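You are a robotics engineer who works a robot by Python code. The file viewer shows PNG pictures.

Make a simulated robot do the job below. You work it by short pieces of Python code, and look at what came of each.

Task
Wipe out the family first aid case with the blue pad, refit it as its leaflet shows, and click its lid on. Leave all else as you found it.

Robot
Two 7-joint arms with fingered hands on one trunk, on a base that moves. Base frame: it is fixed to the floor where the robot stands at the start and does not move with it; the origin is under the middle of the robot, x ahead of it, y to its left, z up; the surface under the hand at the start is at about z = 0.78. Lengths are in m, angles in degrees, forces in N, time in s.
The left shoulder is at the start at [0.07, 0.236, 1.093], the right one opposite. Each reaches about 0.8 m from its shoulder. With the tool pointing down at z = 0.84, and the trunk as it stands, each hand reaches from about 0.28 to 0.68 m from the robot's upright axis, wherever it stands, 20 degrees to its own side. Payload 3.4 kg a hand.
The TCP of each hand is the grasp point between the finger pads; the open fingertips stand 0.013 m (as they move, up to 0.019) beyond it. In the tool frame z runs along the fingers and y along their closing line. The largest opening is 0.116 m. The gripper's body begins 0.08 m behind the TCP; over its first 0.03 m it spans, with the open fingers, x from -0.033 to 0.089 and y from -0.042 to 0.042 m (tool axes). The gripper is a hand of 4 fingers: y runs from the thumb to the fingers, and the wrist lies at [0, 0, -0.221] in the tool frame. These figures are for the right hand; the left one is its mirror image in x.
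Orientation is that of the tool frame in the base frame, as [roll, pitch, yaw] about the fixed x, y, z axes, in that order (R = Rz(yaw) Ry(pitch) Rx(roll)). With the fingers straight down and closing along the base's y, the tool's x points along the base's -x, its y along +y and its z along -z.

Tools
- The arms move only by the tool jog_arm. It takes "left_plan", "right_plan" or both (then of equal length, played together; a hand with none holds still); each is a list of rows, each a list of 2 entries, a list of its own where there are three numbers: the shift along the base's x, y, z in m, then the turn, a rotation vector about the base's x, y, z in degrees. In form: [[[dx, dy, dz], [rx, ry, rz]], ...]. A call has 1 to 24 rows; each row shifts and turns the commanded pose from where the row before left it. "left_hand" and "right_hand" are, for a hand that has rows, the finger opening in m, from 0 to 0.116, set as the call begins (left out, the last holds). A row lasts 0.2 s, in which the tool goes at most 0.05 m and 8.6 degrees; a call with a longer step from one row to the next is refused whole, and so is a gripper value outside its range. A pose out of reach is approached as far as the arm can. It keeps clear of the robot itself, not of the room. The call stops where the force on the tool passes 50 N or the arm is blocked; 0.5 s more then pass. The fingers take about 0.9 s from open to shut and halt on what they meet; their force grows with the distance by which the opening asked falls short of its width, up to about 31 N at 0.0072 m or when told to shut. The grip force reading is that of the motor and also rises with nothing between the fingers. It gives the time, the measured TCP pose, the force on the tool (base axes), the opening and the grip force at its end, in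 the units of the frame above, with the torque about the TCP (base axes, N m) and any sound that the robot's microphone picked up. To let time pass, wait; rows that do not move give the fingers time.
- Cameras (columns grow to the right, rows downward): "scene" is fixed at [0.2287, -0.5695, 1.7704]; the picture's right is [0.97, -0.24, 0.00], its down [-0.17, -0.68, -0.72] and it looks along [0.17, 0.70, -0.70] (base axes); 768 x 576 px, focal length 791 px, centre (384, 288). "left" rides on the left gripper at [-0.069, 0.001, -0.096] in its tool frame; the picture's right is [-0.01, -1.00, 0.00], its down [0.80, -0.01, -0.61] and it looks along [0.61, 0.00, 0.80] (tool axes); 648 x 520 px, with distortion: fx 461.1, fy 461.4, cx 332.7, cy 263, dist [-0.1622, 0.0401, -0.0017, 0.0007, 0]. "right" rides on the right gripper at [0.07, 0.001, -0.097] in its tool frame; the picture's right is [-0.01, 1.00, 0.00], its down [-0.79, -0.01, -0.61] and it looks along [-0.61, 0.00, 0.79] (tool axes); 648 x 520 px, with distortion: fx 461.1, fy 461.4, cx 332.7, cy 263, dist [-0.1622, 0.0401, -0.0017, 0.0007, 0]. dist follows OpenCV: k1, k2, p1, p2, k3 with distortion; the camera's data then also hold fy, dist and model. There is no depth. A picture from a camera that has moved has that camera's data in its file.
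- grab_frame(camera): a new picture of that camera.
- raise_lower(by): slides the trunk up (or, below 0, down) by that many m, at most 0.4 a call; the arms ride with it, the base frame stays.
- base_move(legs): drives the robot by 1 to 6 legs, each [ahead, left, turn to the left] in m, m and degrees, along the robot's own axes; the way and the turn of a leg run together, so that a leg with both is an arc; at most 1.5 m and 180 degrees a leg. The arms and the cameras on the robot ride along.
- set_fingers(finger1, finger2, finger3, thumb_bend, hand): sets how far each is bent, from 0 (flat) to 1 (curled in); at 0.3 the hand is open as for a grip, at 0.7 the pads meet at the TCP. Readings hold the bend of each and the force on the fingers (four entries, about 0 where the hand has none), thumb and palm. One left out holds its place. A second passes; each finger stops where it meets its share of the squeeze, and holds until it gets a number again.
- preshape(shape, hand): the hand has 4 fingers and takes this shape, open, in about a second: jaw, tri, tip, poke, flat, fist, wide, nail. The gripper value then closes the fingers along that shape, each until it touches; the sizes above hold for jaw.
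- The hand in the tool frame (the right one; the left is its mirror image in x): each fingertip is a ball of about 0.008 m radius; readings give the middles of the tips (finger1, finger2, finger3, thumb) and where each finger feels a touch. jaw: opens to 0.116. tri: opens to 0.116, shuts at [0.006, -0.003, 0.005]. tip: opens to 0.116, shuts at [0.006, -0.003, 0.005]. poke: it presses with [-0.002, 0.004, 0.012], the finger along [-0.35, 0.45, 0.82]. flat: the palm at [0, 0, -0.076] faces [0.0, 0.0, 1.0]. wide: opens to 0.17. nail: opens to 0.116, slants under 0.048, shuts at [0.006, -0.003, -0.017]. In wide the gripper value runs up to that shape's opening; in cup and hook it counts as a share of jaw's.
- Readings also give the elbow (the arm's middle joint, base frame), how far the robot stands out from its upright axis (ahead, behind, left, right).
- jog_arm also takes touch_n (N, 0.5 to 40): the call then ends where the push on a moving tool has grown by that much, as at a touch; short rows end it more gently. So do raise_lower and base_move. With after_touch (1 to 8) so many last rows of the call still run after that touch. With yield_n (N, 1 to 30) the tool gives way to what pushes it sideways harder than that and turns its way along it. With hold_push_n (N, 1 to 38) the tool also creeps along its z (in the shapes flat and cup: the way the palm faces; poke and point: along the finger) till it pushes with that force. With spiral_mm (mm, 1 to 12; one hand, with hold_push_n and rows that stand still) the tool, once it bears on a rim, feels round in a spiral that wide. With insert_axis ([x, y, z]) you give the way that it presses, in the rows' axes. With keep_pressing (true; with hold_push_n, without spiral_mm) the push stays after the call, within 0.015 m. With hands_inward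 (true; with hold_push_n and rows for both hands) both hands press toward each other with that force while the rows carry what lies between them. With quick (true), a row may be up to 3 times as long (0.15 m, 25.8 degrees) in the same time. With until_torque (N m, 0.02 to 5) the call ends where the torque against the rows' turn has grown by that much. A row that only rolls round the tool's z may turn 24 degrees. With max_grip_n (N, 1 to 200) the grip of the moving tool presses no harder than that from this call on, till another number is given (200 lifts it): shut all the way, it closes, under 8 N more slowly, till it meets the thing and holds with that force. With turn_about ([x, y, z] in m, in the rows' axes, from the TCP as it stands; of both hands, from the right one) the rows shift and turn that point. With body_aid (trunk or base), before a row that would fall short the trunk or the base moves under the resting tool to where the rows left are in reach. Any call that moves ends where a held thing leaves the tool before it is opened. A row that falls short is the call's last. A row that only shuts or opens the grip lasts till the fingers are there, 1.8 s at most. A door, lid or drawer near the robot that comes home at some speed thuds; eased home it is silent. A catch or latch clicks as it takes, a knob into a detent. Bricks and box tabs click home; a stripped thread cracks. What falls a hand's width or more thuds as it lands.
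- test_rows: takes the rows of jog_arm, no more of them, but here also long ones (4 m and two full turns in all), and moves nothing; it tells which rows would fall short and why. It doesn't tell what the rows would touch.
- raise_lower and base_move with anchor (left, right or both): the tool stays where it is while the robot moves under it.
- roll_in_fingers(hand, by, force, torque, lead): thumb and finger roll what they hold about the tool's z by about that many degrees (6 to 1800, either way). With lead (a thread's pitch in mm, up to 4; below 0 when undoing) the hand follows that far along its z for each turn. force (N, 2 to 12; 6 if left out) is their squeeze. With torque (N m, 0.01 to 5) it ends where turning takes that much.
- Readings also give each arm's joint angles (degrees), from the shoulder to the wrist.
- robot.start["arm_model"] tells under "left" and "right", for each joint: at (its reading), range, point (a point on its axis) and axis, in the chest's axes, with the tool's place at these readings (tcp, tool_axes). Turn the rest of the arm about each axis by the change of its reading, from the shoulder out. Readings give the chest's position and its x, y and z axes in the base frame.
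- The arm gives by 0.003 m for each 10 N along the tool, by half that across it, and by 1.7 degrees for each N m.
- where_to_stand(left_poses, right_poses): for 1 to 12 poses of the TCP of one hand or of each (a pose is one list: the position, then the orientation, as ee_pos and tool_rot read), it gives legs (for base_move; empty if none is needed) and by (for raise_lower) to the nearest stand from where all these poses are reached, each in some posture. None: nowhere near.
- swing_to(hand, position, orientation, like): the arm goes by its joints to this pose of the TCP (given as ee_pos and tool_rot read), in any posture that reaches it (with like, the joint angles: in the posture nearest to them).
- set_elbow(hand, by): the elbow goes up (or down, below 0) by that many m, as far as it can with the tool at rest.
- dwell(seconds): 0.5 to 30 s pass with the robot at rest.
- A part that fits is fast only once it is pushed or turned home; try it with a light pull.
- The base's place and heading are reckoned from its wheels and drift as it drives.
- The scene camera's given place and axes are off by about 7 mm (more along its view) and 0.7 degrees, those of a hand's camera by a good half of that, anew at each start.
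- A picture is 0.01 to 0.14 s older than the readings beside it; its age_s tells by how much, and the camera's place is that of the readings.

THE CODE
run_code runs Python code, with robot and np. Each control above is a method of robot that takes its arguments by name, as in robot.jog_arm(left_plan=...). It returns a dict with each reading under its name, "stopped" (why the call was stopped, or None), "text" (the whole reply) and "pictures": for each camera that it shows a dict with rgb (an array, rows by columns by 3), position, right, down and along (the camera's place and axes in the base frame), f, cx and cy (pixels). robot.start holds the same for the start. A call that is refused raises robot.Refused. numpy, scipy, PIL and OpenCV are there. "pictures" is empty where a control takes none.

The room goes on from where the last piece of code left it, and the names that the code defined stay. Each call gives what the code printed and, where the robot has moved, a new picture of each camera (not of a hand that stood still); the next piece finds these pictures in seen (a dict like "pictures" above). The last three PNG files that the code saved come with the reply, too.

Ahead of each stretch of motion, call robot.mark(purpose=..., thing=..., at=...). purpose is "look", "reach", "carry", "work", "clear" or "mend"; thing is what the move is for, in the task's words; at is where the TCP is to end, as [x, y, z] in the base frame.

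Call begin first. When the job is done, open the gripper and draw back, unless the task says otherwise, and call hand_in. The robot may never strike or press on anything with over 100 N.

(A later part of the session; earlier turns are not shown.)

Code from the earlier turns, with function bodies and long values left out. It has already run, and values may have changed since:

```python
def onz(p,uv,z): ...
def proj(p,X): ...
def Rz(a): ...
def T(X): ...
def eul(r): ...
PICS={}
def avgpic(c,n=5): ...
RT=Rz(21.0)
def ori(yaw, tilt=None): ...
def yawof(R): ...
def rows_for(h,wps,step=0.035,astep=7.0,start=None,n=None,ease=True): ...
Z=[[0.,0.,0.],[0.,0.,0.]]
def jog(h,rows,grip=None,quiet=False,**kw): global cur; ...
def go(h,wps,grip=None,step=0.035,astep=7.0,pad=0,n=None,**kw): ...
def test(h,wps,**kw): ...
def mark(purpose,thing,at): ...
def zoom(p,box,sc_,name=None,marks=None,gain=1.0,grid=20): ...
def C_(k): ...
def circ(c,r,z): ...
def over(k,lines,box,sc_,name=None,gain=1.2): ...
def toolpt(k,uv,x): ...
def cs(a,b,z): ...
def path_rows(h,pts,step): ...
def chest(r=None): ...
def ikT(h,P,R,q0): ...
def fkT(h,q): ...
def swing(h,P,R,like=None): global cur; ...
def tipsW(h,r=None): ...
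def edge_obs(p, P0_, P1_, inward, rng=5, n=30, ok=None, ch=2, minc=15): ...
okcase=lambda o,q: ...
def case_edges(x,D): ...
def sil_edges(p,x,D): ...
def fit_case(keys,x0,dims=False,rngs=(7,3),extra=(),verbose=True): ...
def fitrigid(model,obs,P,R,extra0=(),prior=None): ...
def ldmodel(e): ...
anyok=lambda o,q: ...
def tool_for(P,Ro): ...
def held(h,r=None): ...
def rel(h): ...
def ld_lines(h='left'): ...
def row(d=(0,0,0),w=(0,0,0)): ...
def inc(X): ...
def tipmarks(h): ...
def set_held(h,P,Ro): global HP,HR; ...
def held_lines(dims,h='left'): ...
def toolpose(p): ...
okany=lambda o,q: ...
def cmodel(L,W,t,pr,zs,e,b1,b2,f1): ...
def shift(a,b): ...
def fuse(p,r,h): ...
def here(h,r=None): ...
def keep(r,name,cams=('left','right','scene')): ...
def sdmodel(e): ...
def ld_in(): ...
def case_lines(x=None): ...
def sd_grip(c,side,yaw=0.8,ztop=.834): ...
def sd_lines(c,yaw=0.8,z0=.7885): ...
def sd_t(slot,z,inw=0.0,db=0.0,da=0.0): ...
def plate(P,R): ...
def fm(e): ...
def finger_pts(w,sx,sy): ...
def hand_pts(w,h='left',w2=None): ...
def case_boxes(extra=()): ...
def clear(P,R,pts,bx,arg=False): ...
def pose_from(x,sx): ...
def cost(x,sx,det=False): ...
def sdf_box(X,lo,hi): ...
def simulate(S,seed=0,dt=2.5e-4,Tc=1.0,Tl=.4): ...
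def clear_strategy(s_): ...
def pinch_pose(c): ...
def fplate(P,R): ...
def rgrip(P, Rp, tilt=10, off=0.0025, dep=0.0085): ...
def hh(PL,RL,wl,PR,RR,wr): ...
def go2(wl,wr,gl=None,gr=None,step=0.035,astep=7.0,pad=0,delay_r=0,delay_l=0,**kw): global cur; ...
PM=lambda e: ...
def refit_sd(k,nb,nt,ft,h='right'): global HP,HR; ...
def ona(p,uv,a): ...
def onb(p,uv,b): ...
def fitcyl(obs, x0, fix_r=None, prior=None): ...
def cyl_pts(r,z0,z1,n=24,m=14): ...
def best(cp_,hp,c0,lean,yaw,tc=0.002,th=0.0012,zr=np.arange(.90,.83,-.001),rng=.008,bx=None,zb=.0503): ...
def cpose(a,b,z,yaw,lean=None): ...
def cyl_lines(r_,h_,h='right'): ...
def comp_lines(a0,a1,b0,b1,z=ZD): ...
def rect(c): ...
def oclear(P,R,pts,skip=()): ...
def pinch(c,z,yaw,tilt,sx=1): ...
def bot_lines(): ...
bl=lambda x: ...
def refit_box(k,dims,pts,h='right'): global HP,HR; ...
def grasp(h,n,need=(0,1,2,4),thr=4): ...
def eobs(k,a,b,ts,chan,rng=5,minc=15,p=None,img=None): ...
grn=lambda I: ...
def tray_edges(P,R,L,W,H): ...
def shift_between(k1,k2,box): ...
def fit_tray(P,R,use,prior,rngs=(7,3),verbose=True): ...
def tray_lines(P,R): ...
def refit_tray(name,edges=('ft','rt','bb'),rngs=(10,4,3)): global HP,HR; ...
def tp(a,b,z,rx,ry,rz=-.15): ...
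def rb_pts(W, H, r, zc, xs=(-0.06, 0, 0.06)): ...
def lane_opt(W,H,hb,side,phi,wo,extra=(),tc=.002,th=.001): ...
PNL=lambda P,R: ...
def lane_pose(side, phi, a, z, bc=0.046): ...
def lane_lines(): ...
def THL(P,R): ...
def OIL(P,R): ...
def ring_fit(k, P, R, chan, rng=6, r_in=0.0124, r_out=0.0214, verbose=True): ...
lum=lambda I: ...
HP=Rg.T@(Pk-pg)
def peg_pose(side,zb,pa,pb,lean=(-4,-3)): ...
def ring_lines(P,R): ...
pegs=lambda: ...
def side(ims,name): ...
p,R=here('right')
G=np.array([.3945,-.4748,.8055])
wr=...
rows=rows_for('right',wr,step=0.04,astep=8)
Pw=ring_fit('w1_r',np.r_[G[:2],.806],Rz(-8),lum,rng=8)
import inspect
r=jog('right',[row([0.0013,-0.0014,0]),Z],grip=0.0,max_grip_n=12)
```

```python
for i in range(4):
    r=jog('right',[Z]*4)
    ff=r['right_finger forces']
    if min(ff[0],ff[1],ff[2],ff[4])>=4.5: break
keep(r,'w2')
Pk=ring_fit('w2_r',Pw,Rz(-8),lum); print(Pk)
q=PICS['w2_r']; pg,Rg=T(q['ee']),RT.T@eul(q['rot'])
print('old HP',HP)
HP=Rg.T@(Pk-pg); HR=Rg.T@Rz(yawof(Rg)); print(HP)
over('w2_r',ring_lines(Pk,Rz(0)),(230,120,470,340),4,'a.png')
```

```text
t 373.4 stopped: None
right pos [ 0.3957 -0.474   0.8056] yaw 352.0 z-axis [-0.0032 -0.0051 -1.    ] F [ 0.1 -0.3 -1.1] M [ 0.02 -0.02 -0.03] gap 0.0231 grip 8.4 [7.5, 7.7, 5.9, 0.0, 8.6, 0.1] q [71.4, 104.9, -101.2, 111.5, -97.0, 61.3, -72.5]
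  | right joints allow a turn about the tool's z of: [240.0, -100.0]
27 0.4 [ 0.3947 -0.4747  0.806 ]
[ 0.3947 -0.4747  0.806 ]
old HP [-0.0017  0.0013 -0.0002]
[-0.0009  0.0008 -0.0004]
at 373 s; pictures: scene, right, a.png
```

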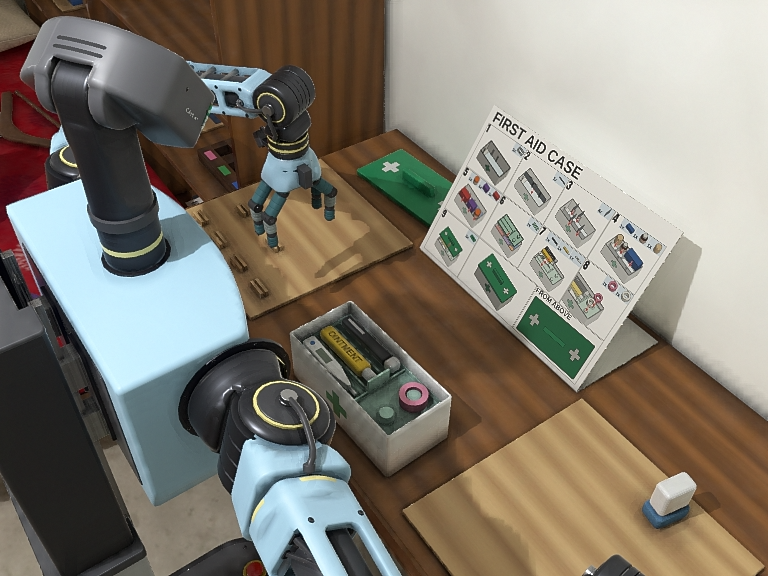

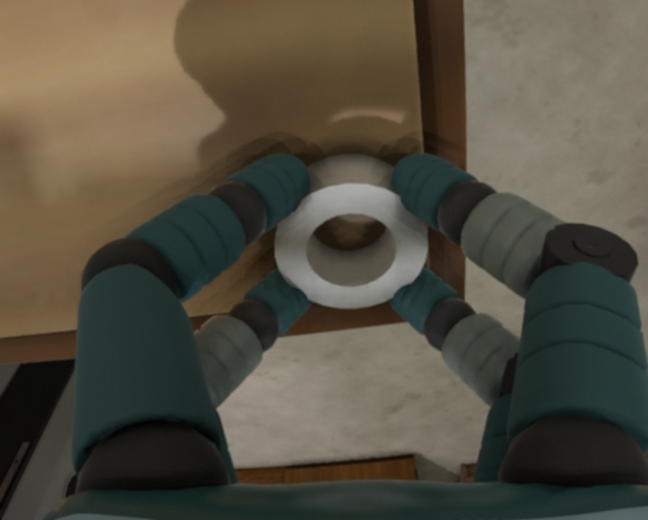

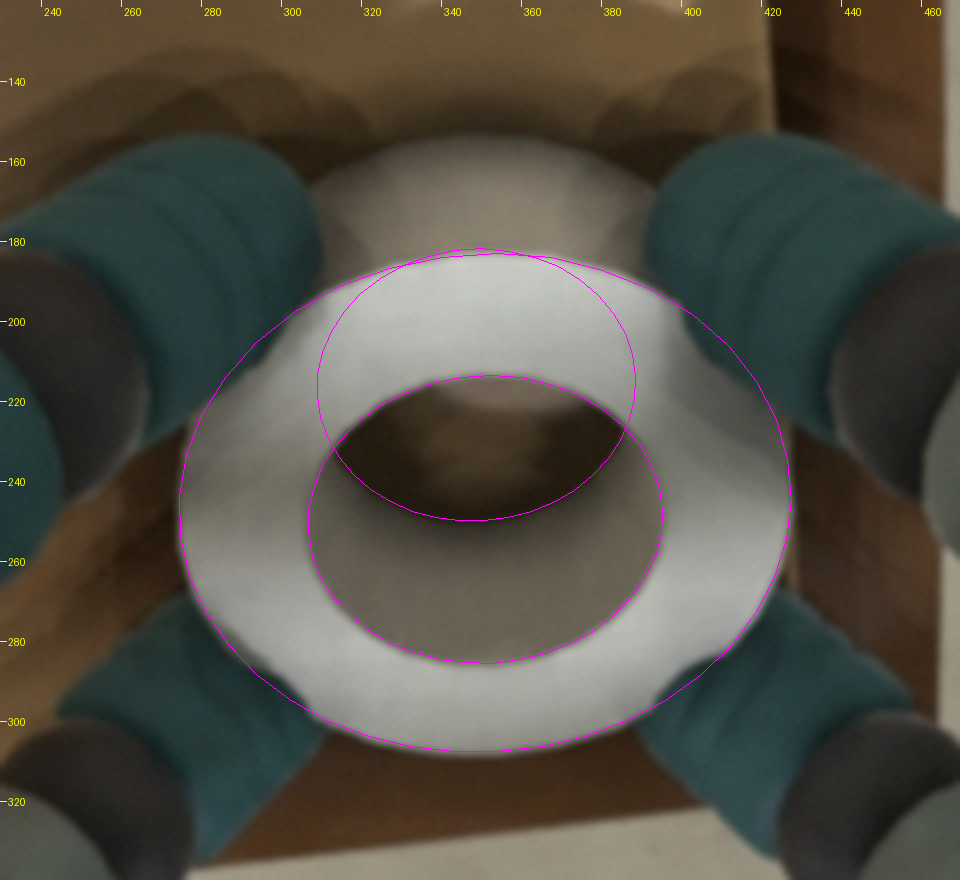

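```python
Pe,Re=peg_pose(-1,.8555,-.0248,-.0785)
print(Pe,Re, yawof(Re))
p0,R0=here('right')
try:
    print(tool_for(Pe,Re))
except Exception as e: print(e)
print(held('right'))
for k in ['k1_r','k2_r','k3_r','k4_r']:
    q=PICS[k]; print(k,T(q['ee']),yawof(RT.T@eul(q['rot'])), (RT.T@eul(q['rot']))[:,2])
print(cs(-.0248,-.0785,.8555))
```

```text
[ 0.4044 -0.0531  0.8729] [[ 0.9963  0.071  -0.0494]
 [ 0.067  -0.9946 -0.0789]
 [-0.0548  0.0752 -0.9957]] 3.8452070716095825
(array([ 0.4054, -0.0538,  0.8734]), array([[ 0.9964, -0.0712,  0.0466],
       [ 0.0672,  0.9942,  0.0842],
       [-0.0523, -0.0808,  0.9954]]))
(array([ 0.3947, -0.4747,  0.806 ]), array([[ 0.9902,  0.1399, -0.    ],
       [-0.1399,  0.9902, -0.    ],
       [ 0.    ,  0.    ,  1.    ]]))
k1_r [ 0.3977 -0.1923  0.8057] 4.077933562158123 [-0.0033 -0.0055 -1.    ]
k2_r [ 0.3961 -0.1915  0.8058] 4.079219415321892 [-0.0027 -0.0064 -1.    ]
k3_r [ 0.4531 -0.0488  0.8999] 3.9908802713592713 [ 0.0571 -0.069  -0.996 ]
k4_r [ 0.455  -0.0495  0.8738] 4.05604210471191 [ 0.0537 -0.073  -0.9959]
[ 0.4029 -0.055   0.8555]
at 373 s; pictures: none, as the robot has not moved
```

```python
wps=[(p0+np.array([0,0.004,0.03]),R0),(p0+np.array([0.003,0.06,0.10]),R0),(np.array([0.403,-0.17,0.925]),Re),(Pe+np.array([0,-0.01,0.045]),Re),(Pe+np.array([0,0,0.028]),Re)]
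print(test('right',wps))
mark('carry','white tape',Pe+np.array([0,0,0.028]))
r=go('right',wps,pad=1)
keep(r,'w3')
over('w3_r',ring_lines(*held('right'))+pegs(),(180,80,520,400),3,'a.png')
```

```text
15 every row is in reach
right fingertips at the last pose, as now bent (base frame): [[0.422, 0.084, 0.898], [0.388, 0.067, 0.9], [0.372, 0.101, 0.897], [0.406, 0.117, 0.895]]
None
t 378.0 stopped: None
right pos [ 0.4043 -0.0545  0.9014] yaw 3.9 z-axis [-0.0461 -0.076  -0.996 ] F [0.1 0.2 0.9] M [-0.    0.02  0.02] gap 0.0218 grip 8.6 [8.7, 8.8, 8.6, 0.0, 9.8, 0.0] q [79.7, 35.4, -90.1, 127.6, -97.5, 94.5, -0.1]
  | right joints allow a turn about the tool's z of: [170.0, -170.0]
at 378 s; pictures: scene, right, a.png
```

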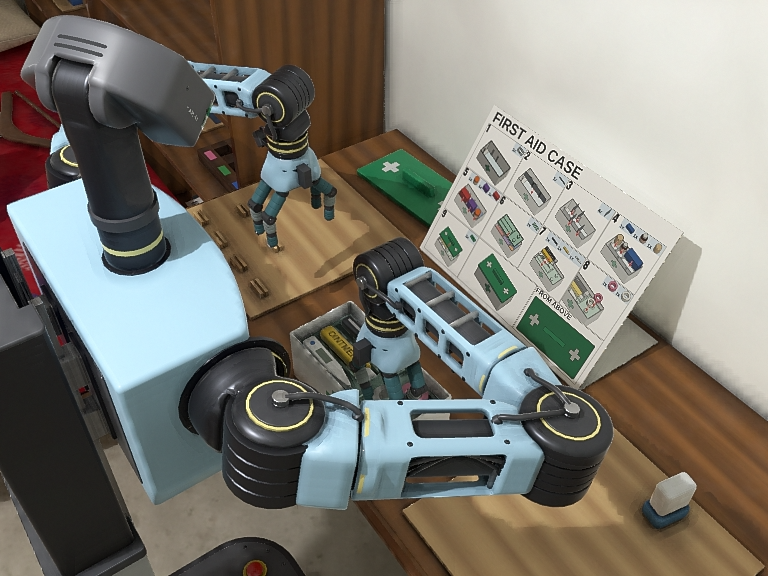

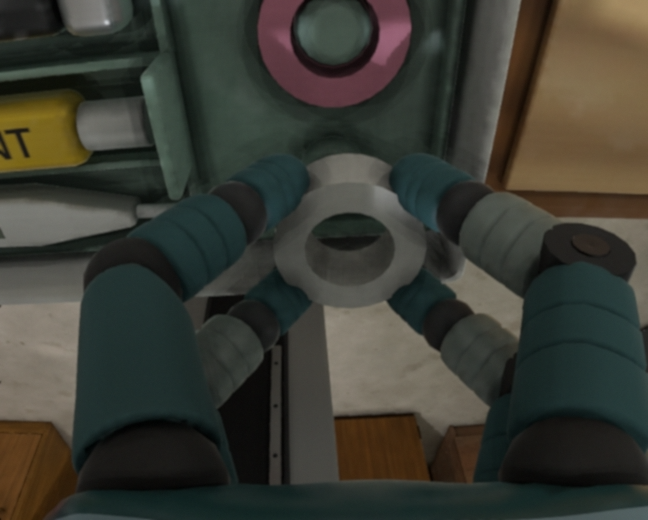

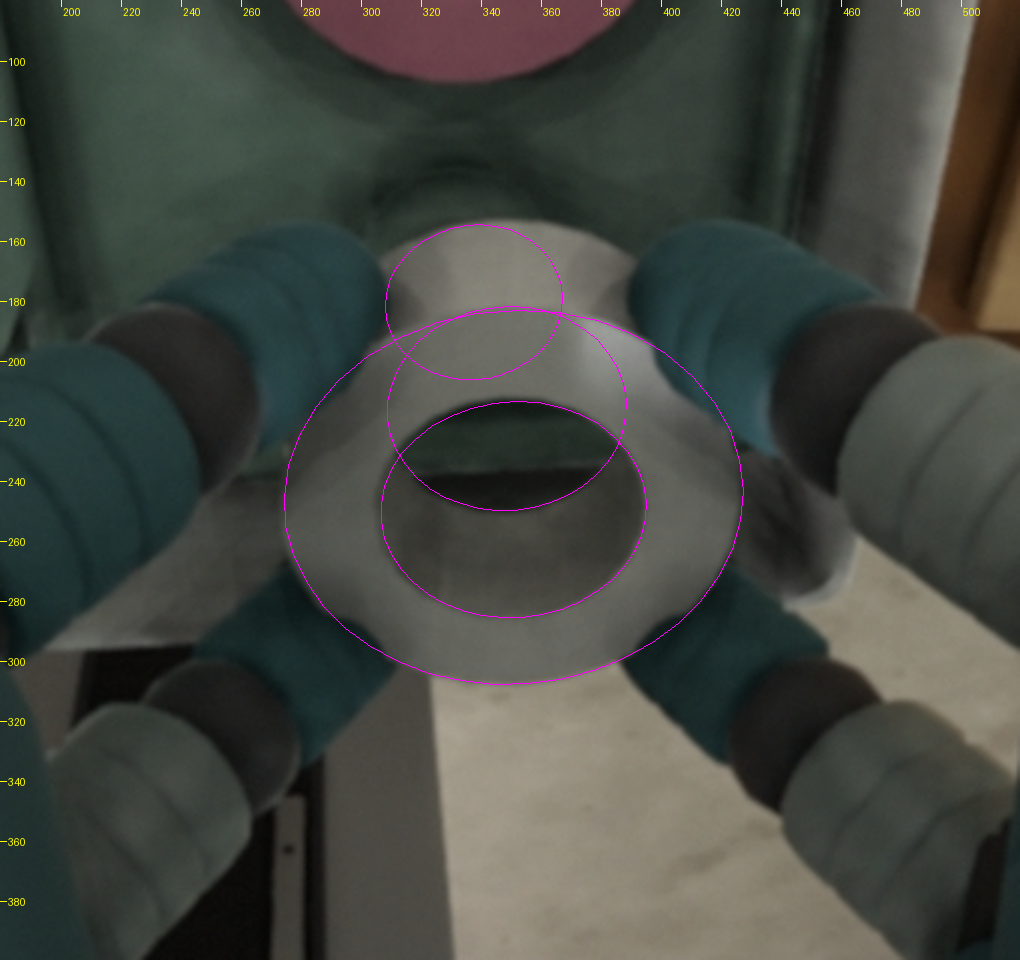

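```python
over('w3_r',ring_lines(*held('right'))+pegs()+case_lines(),(100,0,560,320),2.5,'a.png',gain=1.6)
print(held('right')[0], inc(held('right')[0]))
for pg_ in pegs():
    X=np.array(pg_); print(inc(X.mean(0)))
```

```text
[ 0.4035 -0.0553  0.9019] [-0.0242 -0.0789  0.9019]
[ 0.0261 -0.0785  0.8621]
[-0.0245 -0.0785  0.8621]
at 378 s; pictures: a.png
```

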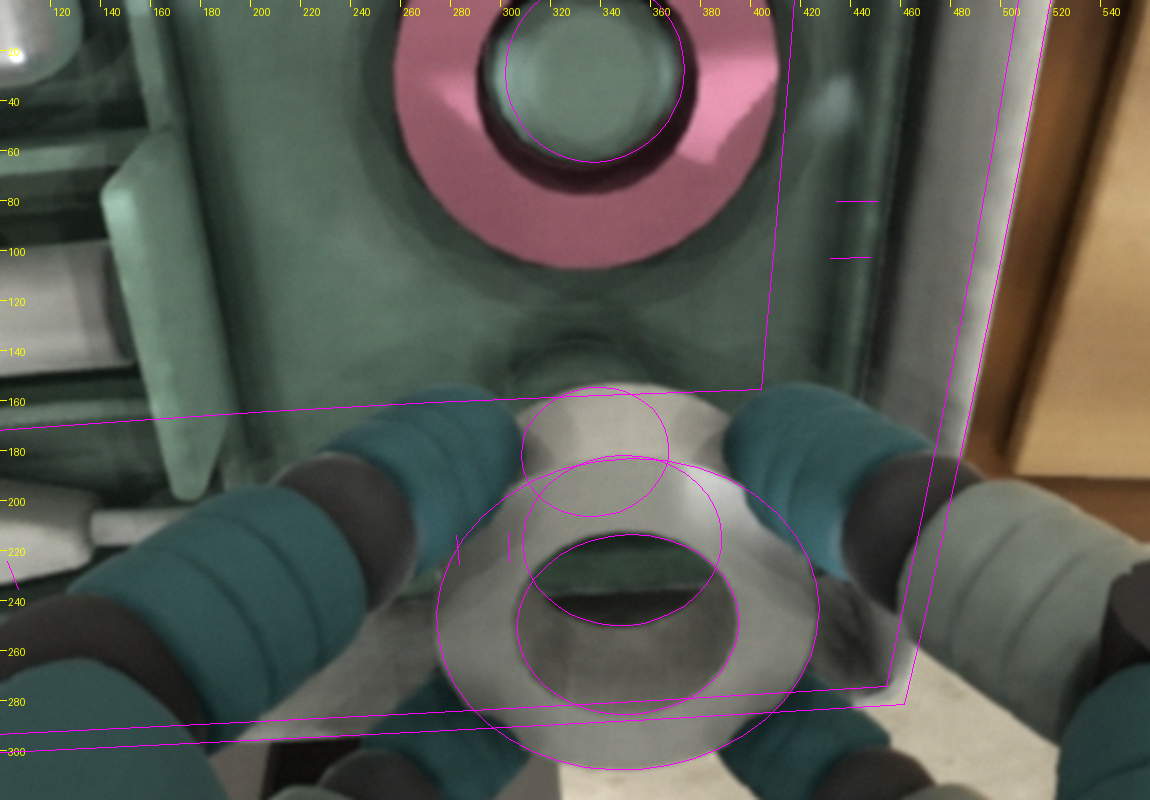

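```python
tg=Pe+np.array([0.0,0.0008,0.0])
mark('carry','white tape',tg)
r=go('right',[(tg+np.array([0,0,0.018]),Re),(tg,Re)],step=0.007,touch_n=3)
keep(r,'w4')
over('w4_r',ring_lines(*held('right'))+pegs(),(180,0,520,340),3,'a.png',gain=1.5)
print(inc(held('right')[0]))
```

```text
t 379.8 stopped: None
right pos [ 0.4048 -0.0522  0.8728] yaw 3.9 z-axis [-0.0494 -0.0786 -0.9957] F [-0.1  0.8  0. ] M [0.   0.03 0.02] gap 0.0218 grip 8.4 [8.8, 8.9, 8.6, 0.1, 9.7, 0.1] q [77.1, 34.5, -93.1, 125.7, -101.7, 92.2, -0.7]
  | right joints allow a turn about the tool's z of: [180.0, -170.0]
[-0.0235 -0.0766  0.8734]
at 380 s; pictures: scene, right, a.png
```

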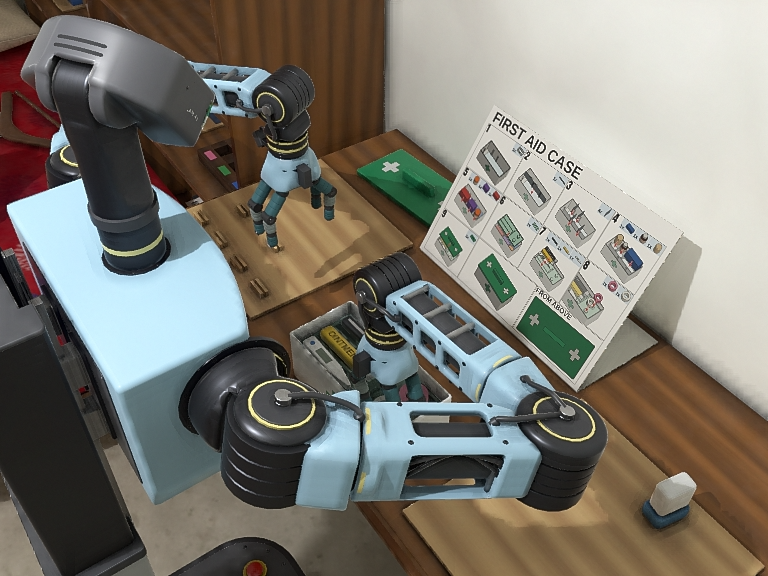

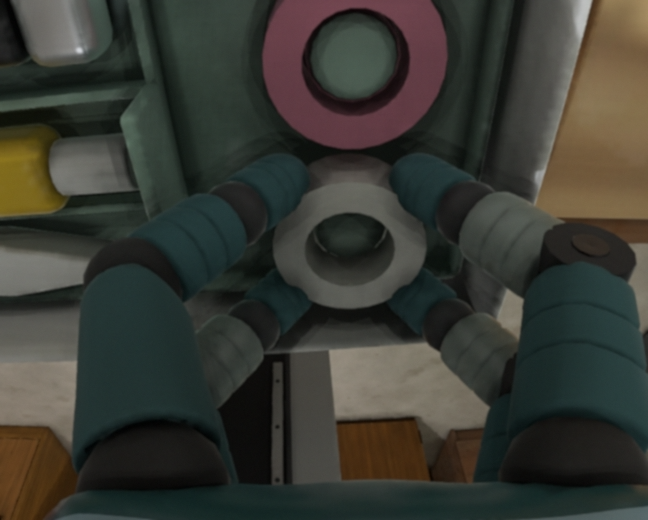

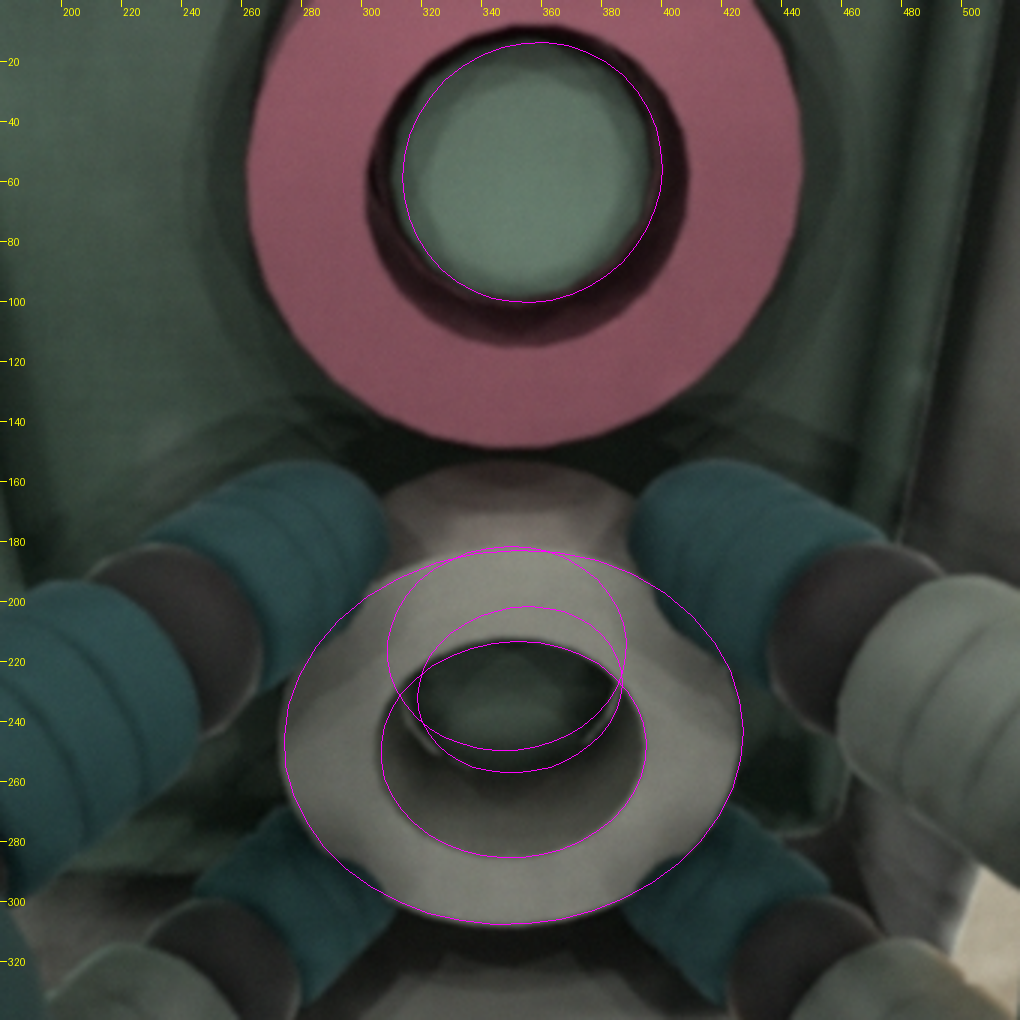

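```python
mark('clear','white tape',here('right')[0])
r=jog('right',[Z]*3,grip=0.034)
keep(r,'w5')
over('w5_r',pegs(),(180,0,520,340),3,'a.png',gain=1.5)
```

```text
t 381.1 stopped: None
right pos [ 0.4051 -0.0524  0.8726] yaw 3.9 z-axis [-0.0492 -0.0784 -0.9957] F [ 0.1 -0.3  0.8] M [-0.02  0.01  0.02] gap 0.0352 grip 0.1 [0.0, 0.0, 0.0, 0.0, 0.0, 0.1] q [77.0, 34.5, -93.1, 125.7, -101.8, 92.1, -0.7]
  | right joints allow a turn about the tool's z of: [180.0, -170.0]
at 381 s; pictures: scene, right, a.png
```

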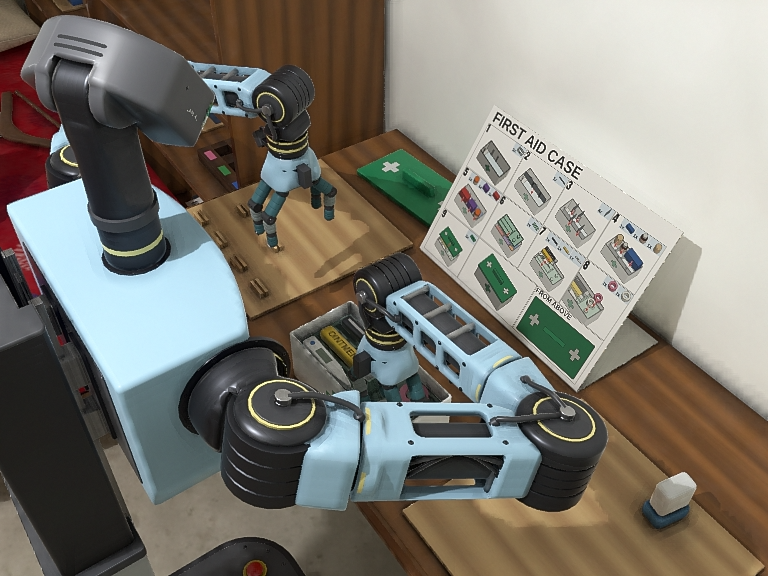

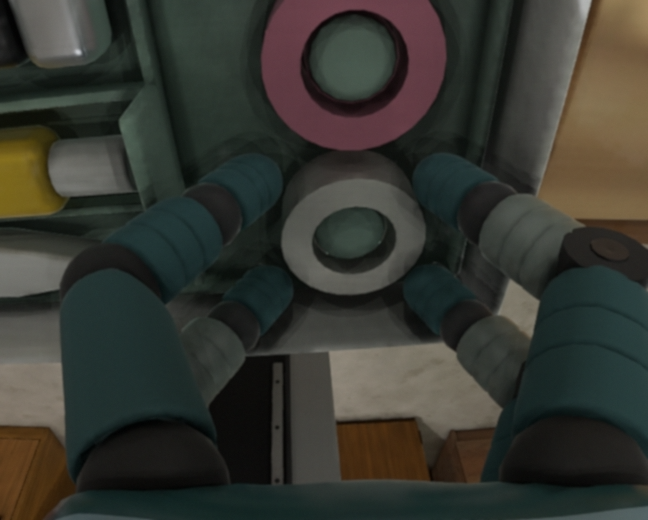

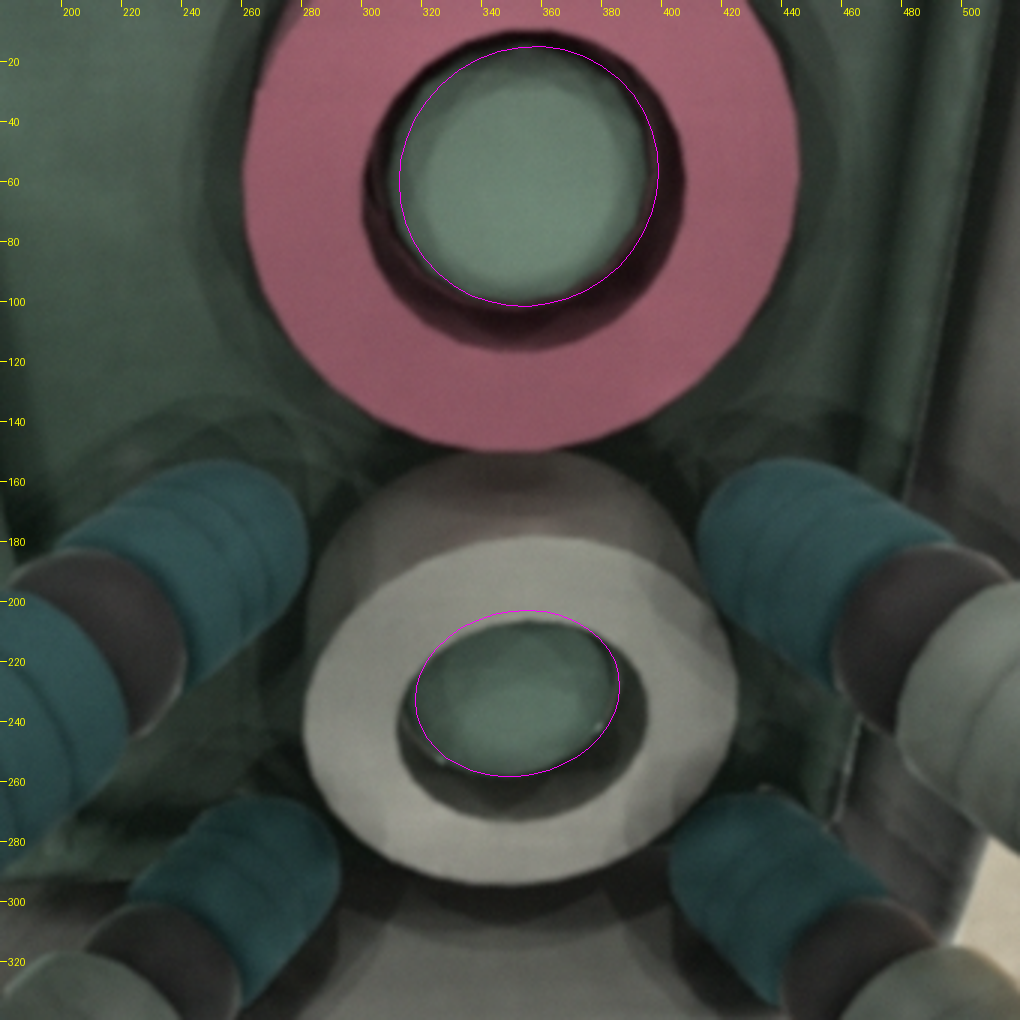

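```python
P=avgpic('scene',6)
print(type(P))
PICS['L0_s']=P if isinstance(P,dict) else None
zoom(PICS['L0_s'],(340,130,470,240),8,'a.png')
zoom(PICS['L0_s'],(420,210,620,400),5,'b.png')
print(list(PICS.keys()))
```

```text
<class 'numpy.ndarray'>
Traceback (most recent call last):
  File "code172", line 4, in <module>
    zoom(PICS['L0_s'],(340,130,470,240),8,'a.png')
    ~~~~^^^^^^^^^^^^^^^^^^^^^^^^^^^^^^^^^^^^^^^^^^
  File "code9", line 6, in zoom
    im=Image.fromarray(img).crop(box); im=im.resize((int(im.width*sc_),int(im.height*sc_)),Image.BICUBIC)
       ~~~~~~~~~~~~~~~^^^^^
AttributeError: 'NoneType' object has no attribute '__array_interface__'
at 381 s; pictures: none, as the robot has not moved
```

```python
PICS['L0_s']=dict(PICS['w5_s']); PICS['L0_s']['rgb']=np.clip(P,0,255).astype(np.uint8)
zoom(PICS['L0_s'],(340,130,470,240),8,'a.png')
zoom(PICS['L0_s'],(420,210,620,400),5,'b.png')
print(list(PICS.keys()))
print(PICS['w5_s'].keys())
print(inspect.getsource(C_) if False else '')
```

```text
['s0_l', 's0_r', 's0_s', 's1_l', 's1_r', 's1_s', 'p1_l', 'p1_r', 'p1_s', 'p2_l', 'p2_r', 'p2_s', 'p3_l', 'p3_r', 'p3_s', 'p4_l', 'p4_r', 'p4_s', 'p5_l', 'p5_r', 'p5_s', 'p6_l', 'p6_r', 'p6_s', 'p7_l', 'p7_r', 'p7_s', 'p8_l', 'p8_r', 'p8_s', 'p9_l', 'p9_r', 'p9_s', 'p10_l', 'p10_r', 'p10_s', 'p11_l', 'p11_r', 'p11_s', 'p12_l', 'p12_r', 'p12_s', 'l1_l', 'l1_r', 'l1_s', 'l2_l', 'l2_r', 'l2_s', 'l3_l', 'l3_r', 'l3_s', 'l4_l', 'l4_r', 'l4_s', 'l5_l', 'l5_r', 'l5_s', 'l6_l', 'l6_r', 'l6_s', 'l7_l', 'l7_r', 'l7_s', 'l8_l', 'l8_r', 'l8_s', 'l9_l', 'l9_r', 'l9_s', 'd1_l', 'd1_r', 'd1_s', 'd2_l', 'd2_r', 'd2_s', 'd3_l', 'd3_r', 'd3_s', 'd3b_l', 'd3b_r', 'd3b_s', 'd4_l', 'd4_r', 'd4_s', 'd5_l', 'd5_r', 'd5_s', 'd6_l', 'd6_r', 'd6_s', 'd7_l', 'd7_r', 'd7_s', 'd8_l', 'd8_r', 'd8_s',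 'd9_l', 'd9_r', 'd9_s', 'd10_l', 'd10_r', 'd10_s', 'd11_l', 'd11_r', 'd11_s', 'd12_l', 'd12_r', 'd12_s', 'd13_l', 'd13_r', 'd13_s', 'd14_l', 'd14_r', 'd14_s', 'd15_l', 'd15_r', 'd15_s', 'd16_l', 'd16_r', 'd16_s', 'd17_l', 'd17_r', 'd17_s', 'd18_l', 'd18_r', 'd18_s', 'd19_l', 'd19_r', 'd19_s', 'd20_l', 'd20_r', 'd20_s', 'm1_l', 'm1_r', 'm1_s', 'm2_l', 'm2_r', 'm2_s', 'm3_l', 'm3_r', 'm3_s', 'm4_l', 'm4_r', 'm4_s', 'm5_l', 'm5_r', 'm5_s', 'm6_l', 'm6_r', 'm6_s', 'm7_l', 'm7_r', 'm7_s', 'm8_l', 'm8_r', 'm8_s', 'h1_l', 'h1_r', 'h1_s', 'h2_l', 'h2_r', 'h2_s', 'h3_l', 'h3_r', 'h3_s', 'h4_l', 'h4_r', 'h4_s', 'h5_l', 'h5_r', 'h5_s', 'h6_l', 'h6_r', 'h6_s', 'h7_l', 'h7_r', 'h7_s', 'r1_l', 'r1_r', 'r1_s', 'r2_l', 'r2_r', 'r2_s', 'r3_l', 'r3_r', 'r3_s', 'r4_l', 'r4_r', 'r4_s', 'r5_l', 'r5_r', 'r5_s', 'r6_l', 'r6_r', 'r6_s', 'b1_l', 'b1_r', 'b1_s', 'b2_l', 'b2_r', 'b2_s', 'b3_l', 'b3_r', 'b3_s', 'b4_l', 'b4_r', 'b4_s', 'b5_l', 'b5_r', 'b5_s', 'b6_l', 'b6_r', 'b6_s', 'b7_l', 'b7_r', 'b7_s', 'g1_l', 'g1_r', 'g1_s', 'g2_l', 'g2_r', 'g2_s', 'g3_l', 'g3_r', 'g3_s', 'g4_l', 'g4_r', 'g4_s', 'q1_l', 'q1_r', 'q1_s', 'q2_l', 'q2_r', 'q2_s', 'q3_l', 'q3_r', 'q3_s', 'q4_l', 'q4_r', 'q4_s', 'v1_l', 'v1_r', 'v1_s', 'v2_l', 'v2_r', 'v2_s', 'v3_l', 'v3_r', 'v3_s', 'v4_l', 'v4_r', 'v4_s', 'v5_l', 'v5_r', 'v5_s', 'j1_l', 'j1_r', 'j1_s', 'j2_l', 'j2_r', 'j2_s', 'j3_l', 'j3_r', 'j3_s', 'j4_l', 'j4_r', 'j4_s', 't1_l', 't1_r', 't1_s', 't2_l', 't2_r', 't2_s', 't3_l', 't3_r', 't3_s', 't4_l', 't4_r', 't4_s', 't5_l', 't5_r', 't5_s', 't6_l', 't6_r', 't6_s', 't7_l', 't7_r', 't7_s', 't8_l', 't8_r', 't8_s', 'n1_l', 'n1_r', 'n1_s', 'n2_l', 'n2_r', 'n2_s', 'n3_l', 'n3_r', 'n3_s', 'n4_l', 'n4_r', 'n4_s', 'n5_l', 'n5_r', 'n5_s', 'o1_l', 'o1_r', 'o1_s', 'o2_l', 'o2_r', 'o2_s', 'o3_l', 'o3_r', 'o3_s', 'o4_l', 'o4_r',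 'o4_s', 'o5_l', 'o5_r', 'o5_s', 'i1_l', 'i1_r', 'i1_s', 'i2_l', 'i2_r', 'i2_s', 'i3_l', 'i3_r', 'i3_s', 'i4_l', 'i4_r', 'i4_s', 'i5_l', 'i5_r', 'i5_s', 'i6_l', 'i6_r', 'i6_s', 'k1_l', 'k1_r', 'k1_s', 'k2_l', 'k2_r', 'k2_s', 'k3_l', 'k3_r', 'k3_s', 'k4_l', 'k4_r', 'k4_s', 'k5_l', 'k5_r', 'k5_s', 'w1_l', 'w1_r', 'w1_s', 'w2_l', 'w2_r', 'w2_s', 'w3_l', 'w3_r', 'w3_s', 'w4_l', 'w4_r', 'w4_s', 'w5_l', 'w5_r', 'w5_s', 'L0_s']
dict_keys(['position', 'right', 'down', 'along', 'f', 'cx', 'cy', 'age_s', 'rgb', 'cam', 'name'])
at 381 s; pictures: a.png, b.png
```

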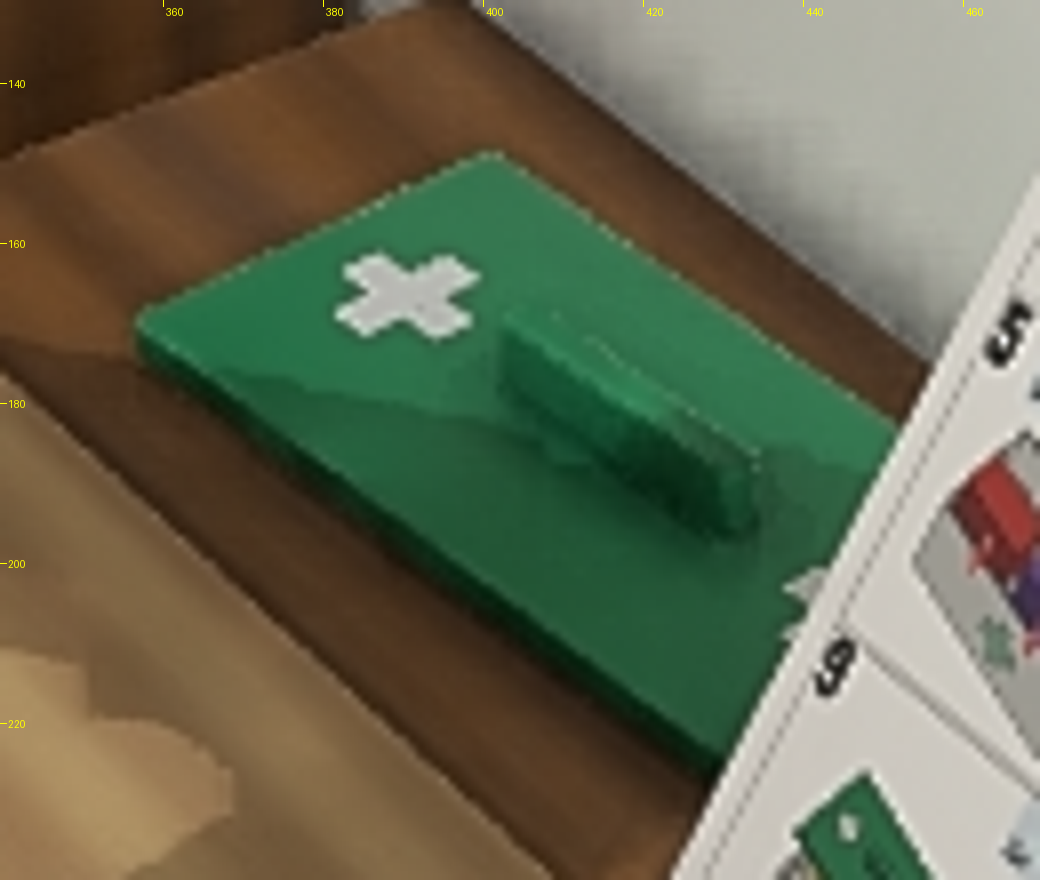

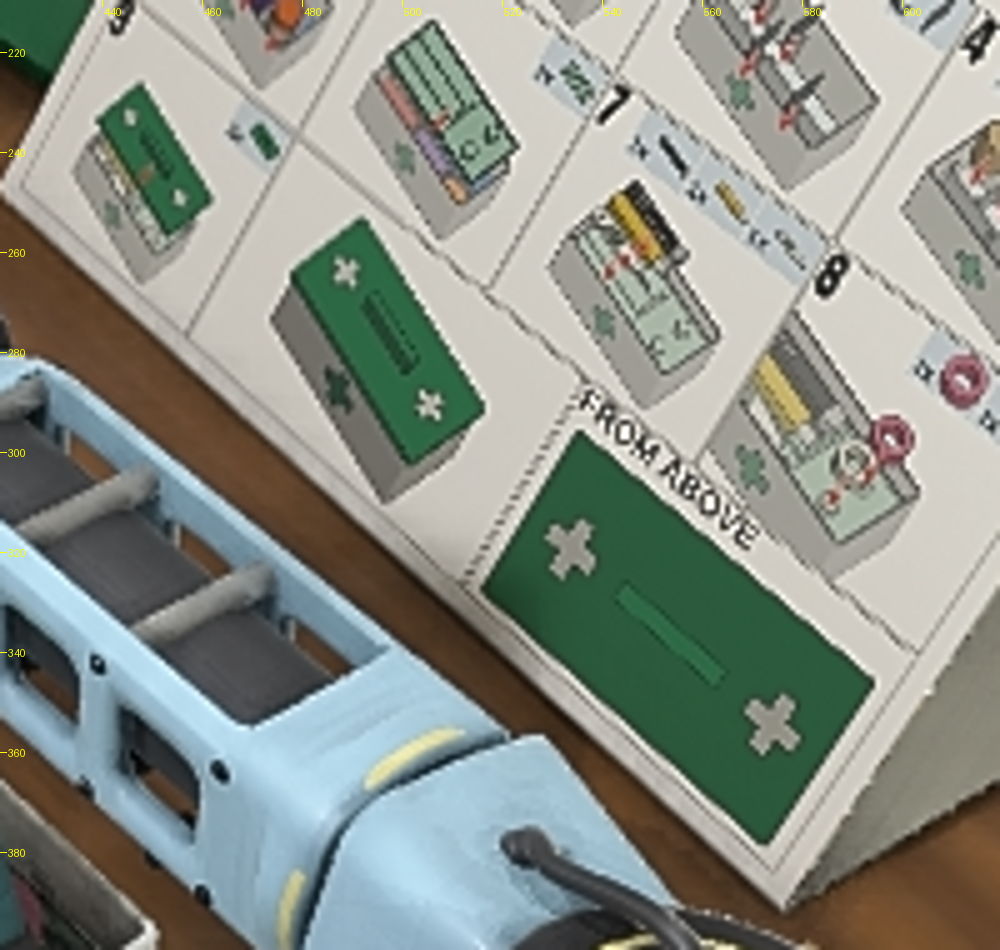

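```python
X=np.array([0.80,0.42,0.80])
cands=[]
for k in PICS:
    if k.endswith('_s'): continue
    try:
        c=C_(k); 
        d=X-np.array(c['position'])
        z=d@np.array(c['along'])
        if z<=0.05: continue
        xx=d@np.array(c['right'])/z; yy=d@np.array(c['down'])/z
        if abs(xx)<0.85 and abs(yy)<0.7: cands.append((k,round(z,2),round(xx,2),round(yy,2)))
    except Exception as e: 
        print(k,e); break
print(cands)
print(C_('L0_s').keys()); print(C_('L0_s')['position'])
for uv,z in [((356.5,170),0.80),((401,148.5),0.80),((390.5,166.5),0.80),((402,170),0.82),((434,188),0.82),((430,223),0.80)]:
    print(uv,onz(C_('L0_s'),uv,z))
```

```text
[('s1_r', np.float64(0.46), np.float64(0.77), np.float64(0.11)), ('p4_r', np.float64(0.63), np.float64(-0.56), np.float64(0.57)), ('p10_r', np.float64(0.64), np.float64(-0.41), np.float64(0.61)), ('p12_r', np.float64(0.64), np.float64(0.57), np.float64(0.66)), ('l1_r', np.float64(0.64), np.float64(0.57), np.float64(0.66)), ('l2_r', np.float64(0.64), np.float64(0.58), np.float64(0.66)), ('l3_r', np.float64(0.64), np.float64(0.58), np.float64(0.66)), ('l4_r', np.float64(0.64), np.float64(0.58), np.float64(0.66)), ('l5_r', np.float64(0.64), np.float64(0.58), np.float64(0.66)), ('l6_r', np.float64(0.64), np.float64(0.58), np.float64(0.66)), ('l7_r', np.float64(0.64), np.float64(0.58), np.float64(0.66)), ('l8_r', np.float64(0.64), np.float64(0.58), np.float64(0.66)), ('l9_r', np.float64(0.64), np.float64(0.58), np.float64(0.66)), ('d1_r', np.float64(0.64), np.float64(0.58), np.float64(0.66)), ('d2_r', np.float64(0.64), np.float64(0.58), np.float64(0.66)), ('d3_r', np.float64(0.64), np.float64(0.58), np.float64(0.66)), ('d3b_r', np.float64(0.64), np.float64(0.58), np.float64(0.66)), ('d4_r', np.float64(0.64), np.float64(0.58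), np.float64(0.66)), ('d5_r', np.float64(0.64), np.float64(0.58), np.float64(0.66)), ('d6_r', np.float64(0.64), np.float64(0.58), np.float64(0.66)), ('d7_r', np.float64(0.64), np.float64(0.58), np.float64(0.66)), ('d8_r', np.float64(0.64), np.float64(0.58), np.float64(0.66)), ('d9_r', np.float64(0.64), np.float64(0.58), np.float64(0.66)), ('d10_r', np.float64(0.64), np.float64(0.58), np.float64(0.66)), ('d11_r', np.float64(0.64), np.float64(0.58), np.float64(0.67)), ('d12_r', np.float64(0.64), np.float64(0.58), np.float64(0.66)), ('d13_r', np.float64(0.64), np.float64(0.58), np.float64(0.66)), ('d14_r', np.float64(0.64), np.float64(0.58), np.float64(0.66)), ('d15_r', np.float64(0.64), np.float64(0.58), np.float64(0.66)), ('d16_r', np.float64(0.64), np.float64(0.58), np.float64(0.66)), ('d17_r', np.float64(0.64), np.float64(0.58), np.float64(0.66)), ('d18_r', np.float64(0.64), np.float64(0.58), np.float64(0.67)), ('d19_r', np.float64(0.64), np.float64(0.58), np.float64(0.66)), ('d20_r', np.float64(0.64), np.float64(0.58), np.float64(0.67)), ('m1_r', np.float64(0.64), np.float64(0.58), np.float64(0.67)), ('m2_r', np.float64(0.64), np.float64(0.58), np.float64(0.67)), ('m3_r', np.float64(0.64), np.float64(0.58), np.float64(0.67)), ('m4_r', np.float64(0.64), np.float64(0.58), np.float64(0.67)), ('m5_r', np.float64(0.64), np.float64(0.58), np.float64(0.67)), ('m6_r', np.float64(0.64), np.float64(0.58), np.float64(0.66)), ('m7_r', np.float64(0.64), np.float64(0.58), np.float64(0.67)), ('m8_r', np.float64(0.64), np.float64(0.58), np.float64(0.67)), ('h1_r', np.float64(0.59), np.float64(-0.39), np.float64(-0.15)), ('h2_r', np.float64(0.55), np.float64(-0.44), np.float64(-0.07)), ('h3_r', np.float64(0.55), np.float64(-0.44), np.float64(-0.07)), ('h4_r', np.float64(0.55), np.float64(-0.44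), np.float64(-0.07)), ('g2_r', np.float64(0.5), np.float64(-0.73), np.float64(0.51)), ('g3_r', np.float64(0.46), np.float64(-0.8), np.float64(0.6)), ('g4_r', np.float64(0.46), np.float64(-0.81), np.float64(0.6)), ('n3_r', np.float64(0.56), np.float64(-0.46), np.float64(0.17)), ('n4_r', np.float64(0.54), np.float64(-0.51), np.float64(0.21)), ('n5_r', np.float64(0.54), np.float64(-0.51), np.float64(0.21))]
dict_keys(['position', 'right', 'down', 'along', 'f', 'cx', 'cy', 'age_s', 'rgb', 'cam', 'name'])
[ 0.0046 -0.6214  1.7759]
(356.5, 170) [0.731  0.5409 0.8   ]
(401, 148.5) [0.855  0.5554 0.8   ]
(390.5, 166.5) [0.798  0.5124 0.8   ]
(402, 170) [0.7946 0.466  0.82  ]
(434, 188) [0.8132 0.3804 0.82  ]
(430, 223) [0.7562 0.3147 0.8   ]
at 381 s; pictures: none, as the robot has not moved
```

```python
for k,n in [('n4_r','a.png'),('h2_r','b.png'),('s1_r','c.png')]:
    uv=np.array(proj(C_(k),X)).ravel(); print(k,uv, C_(k)['position'])
    x0=int(max(0,min(648-200,uv[0]-100))); y0=int(max(0,min(520-160,uv[1]-80)))
    zoom(PICS[k],(x0,y0,x0+200,y0+160),5,n,gain=1.4)
```

```text
n4_r [107.2085 354.8494] [ 0.4001 -0.0177  0.9663]
h2_r [135.6603 229.5959] [ 0.5674 -0.112   0.9415]
s1_r [659.8541 308.495 ] [0.4878 0.0569 1.1404]
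at 381 s; pictures: a.png, b.png, c.png
```

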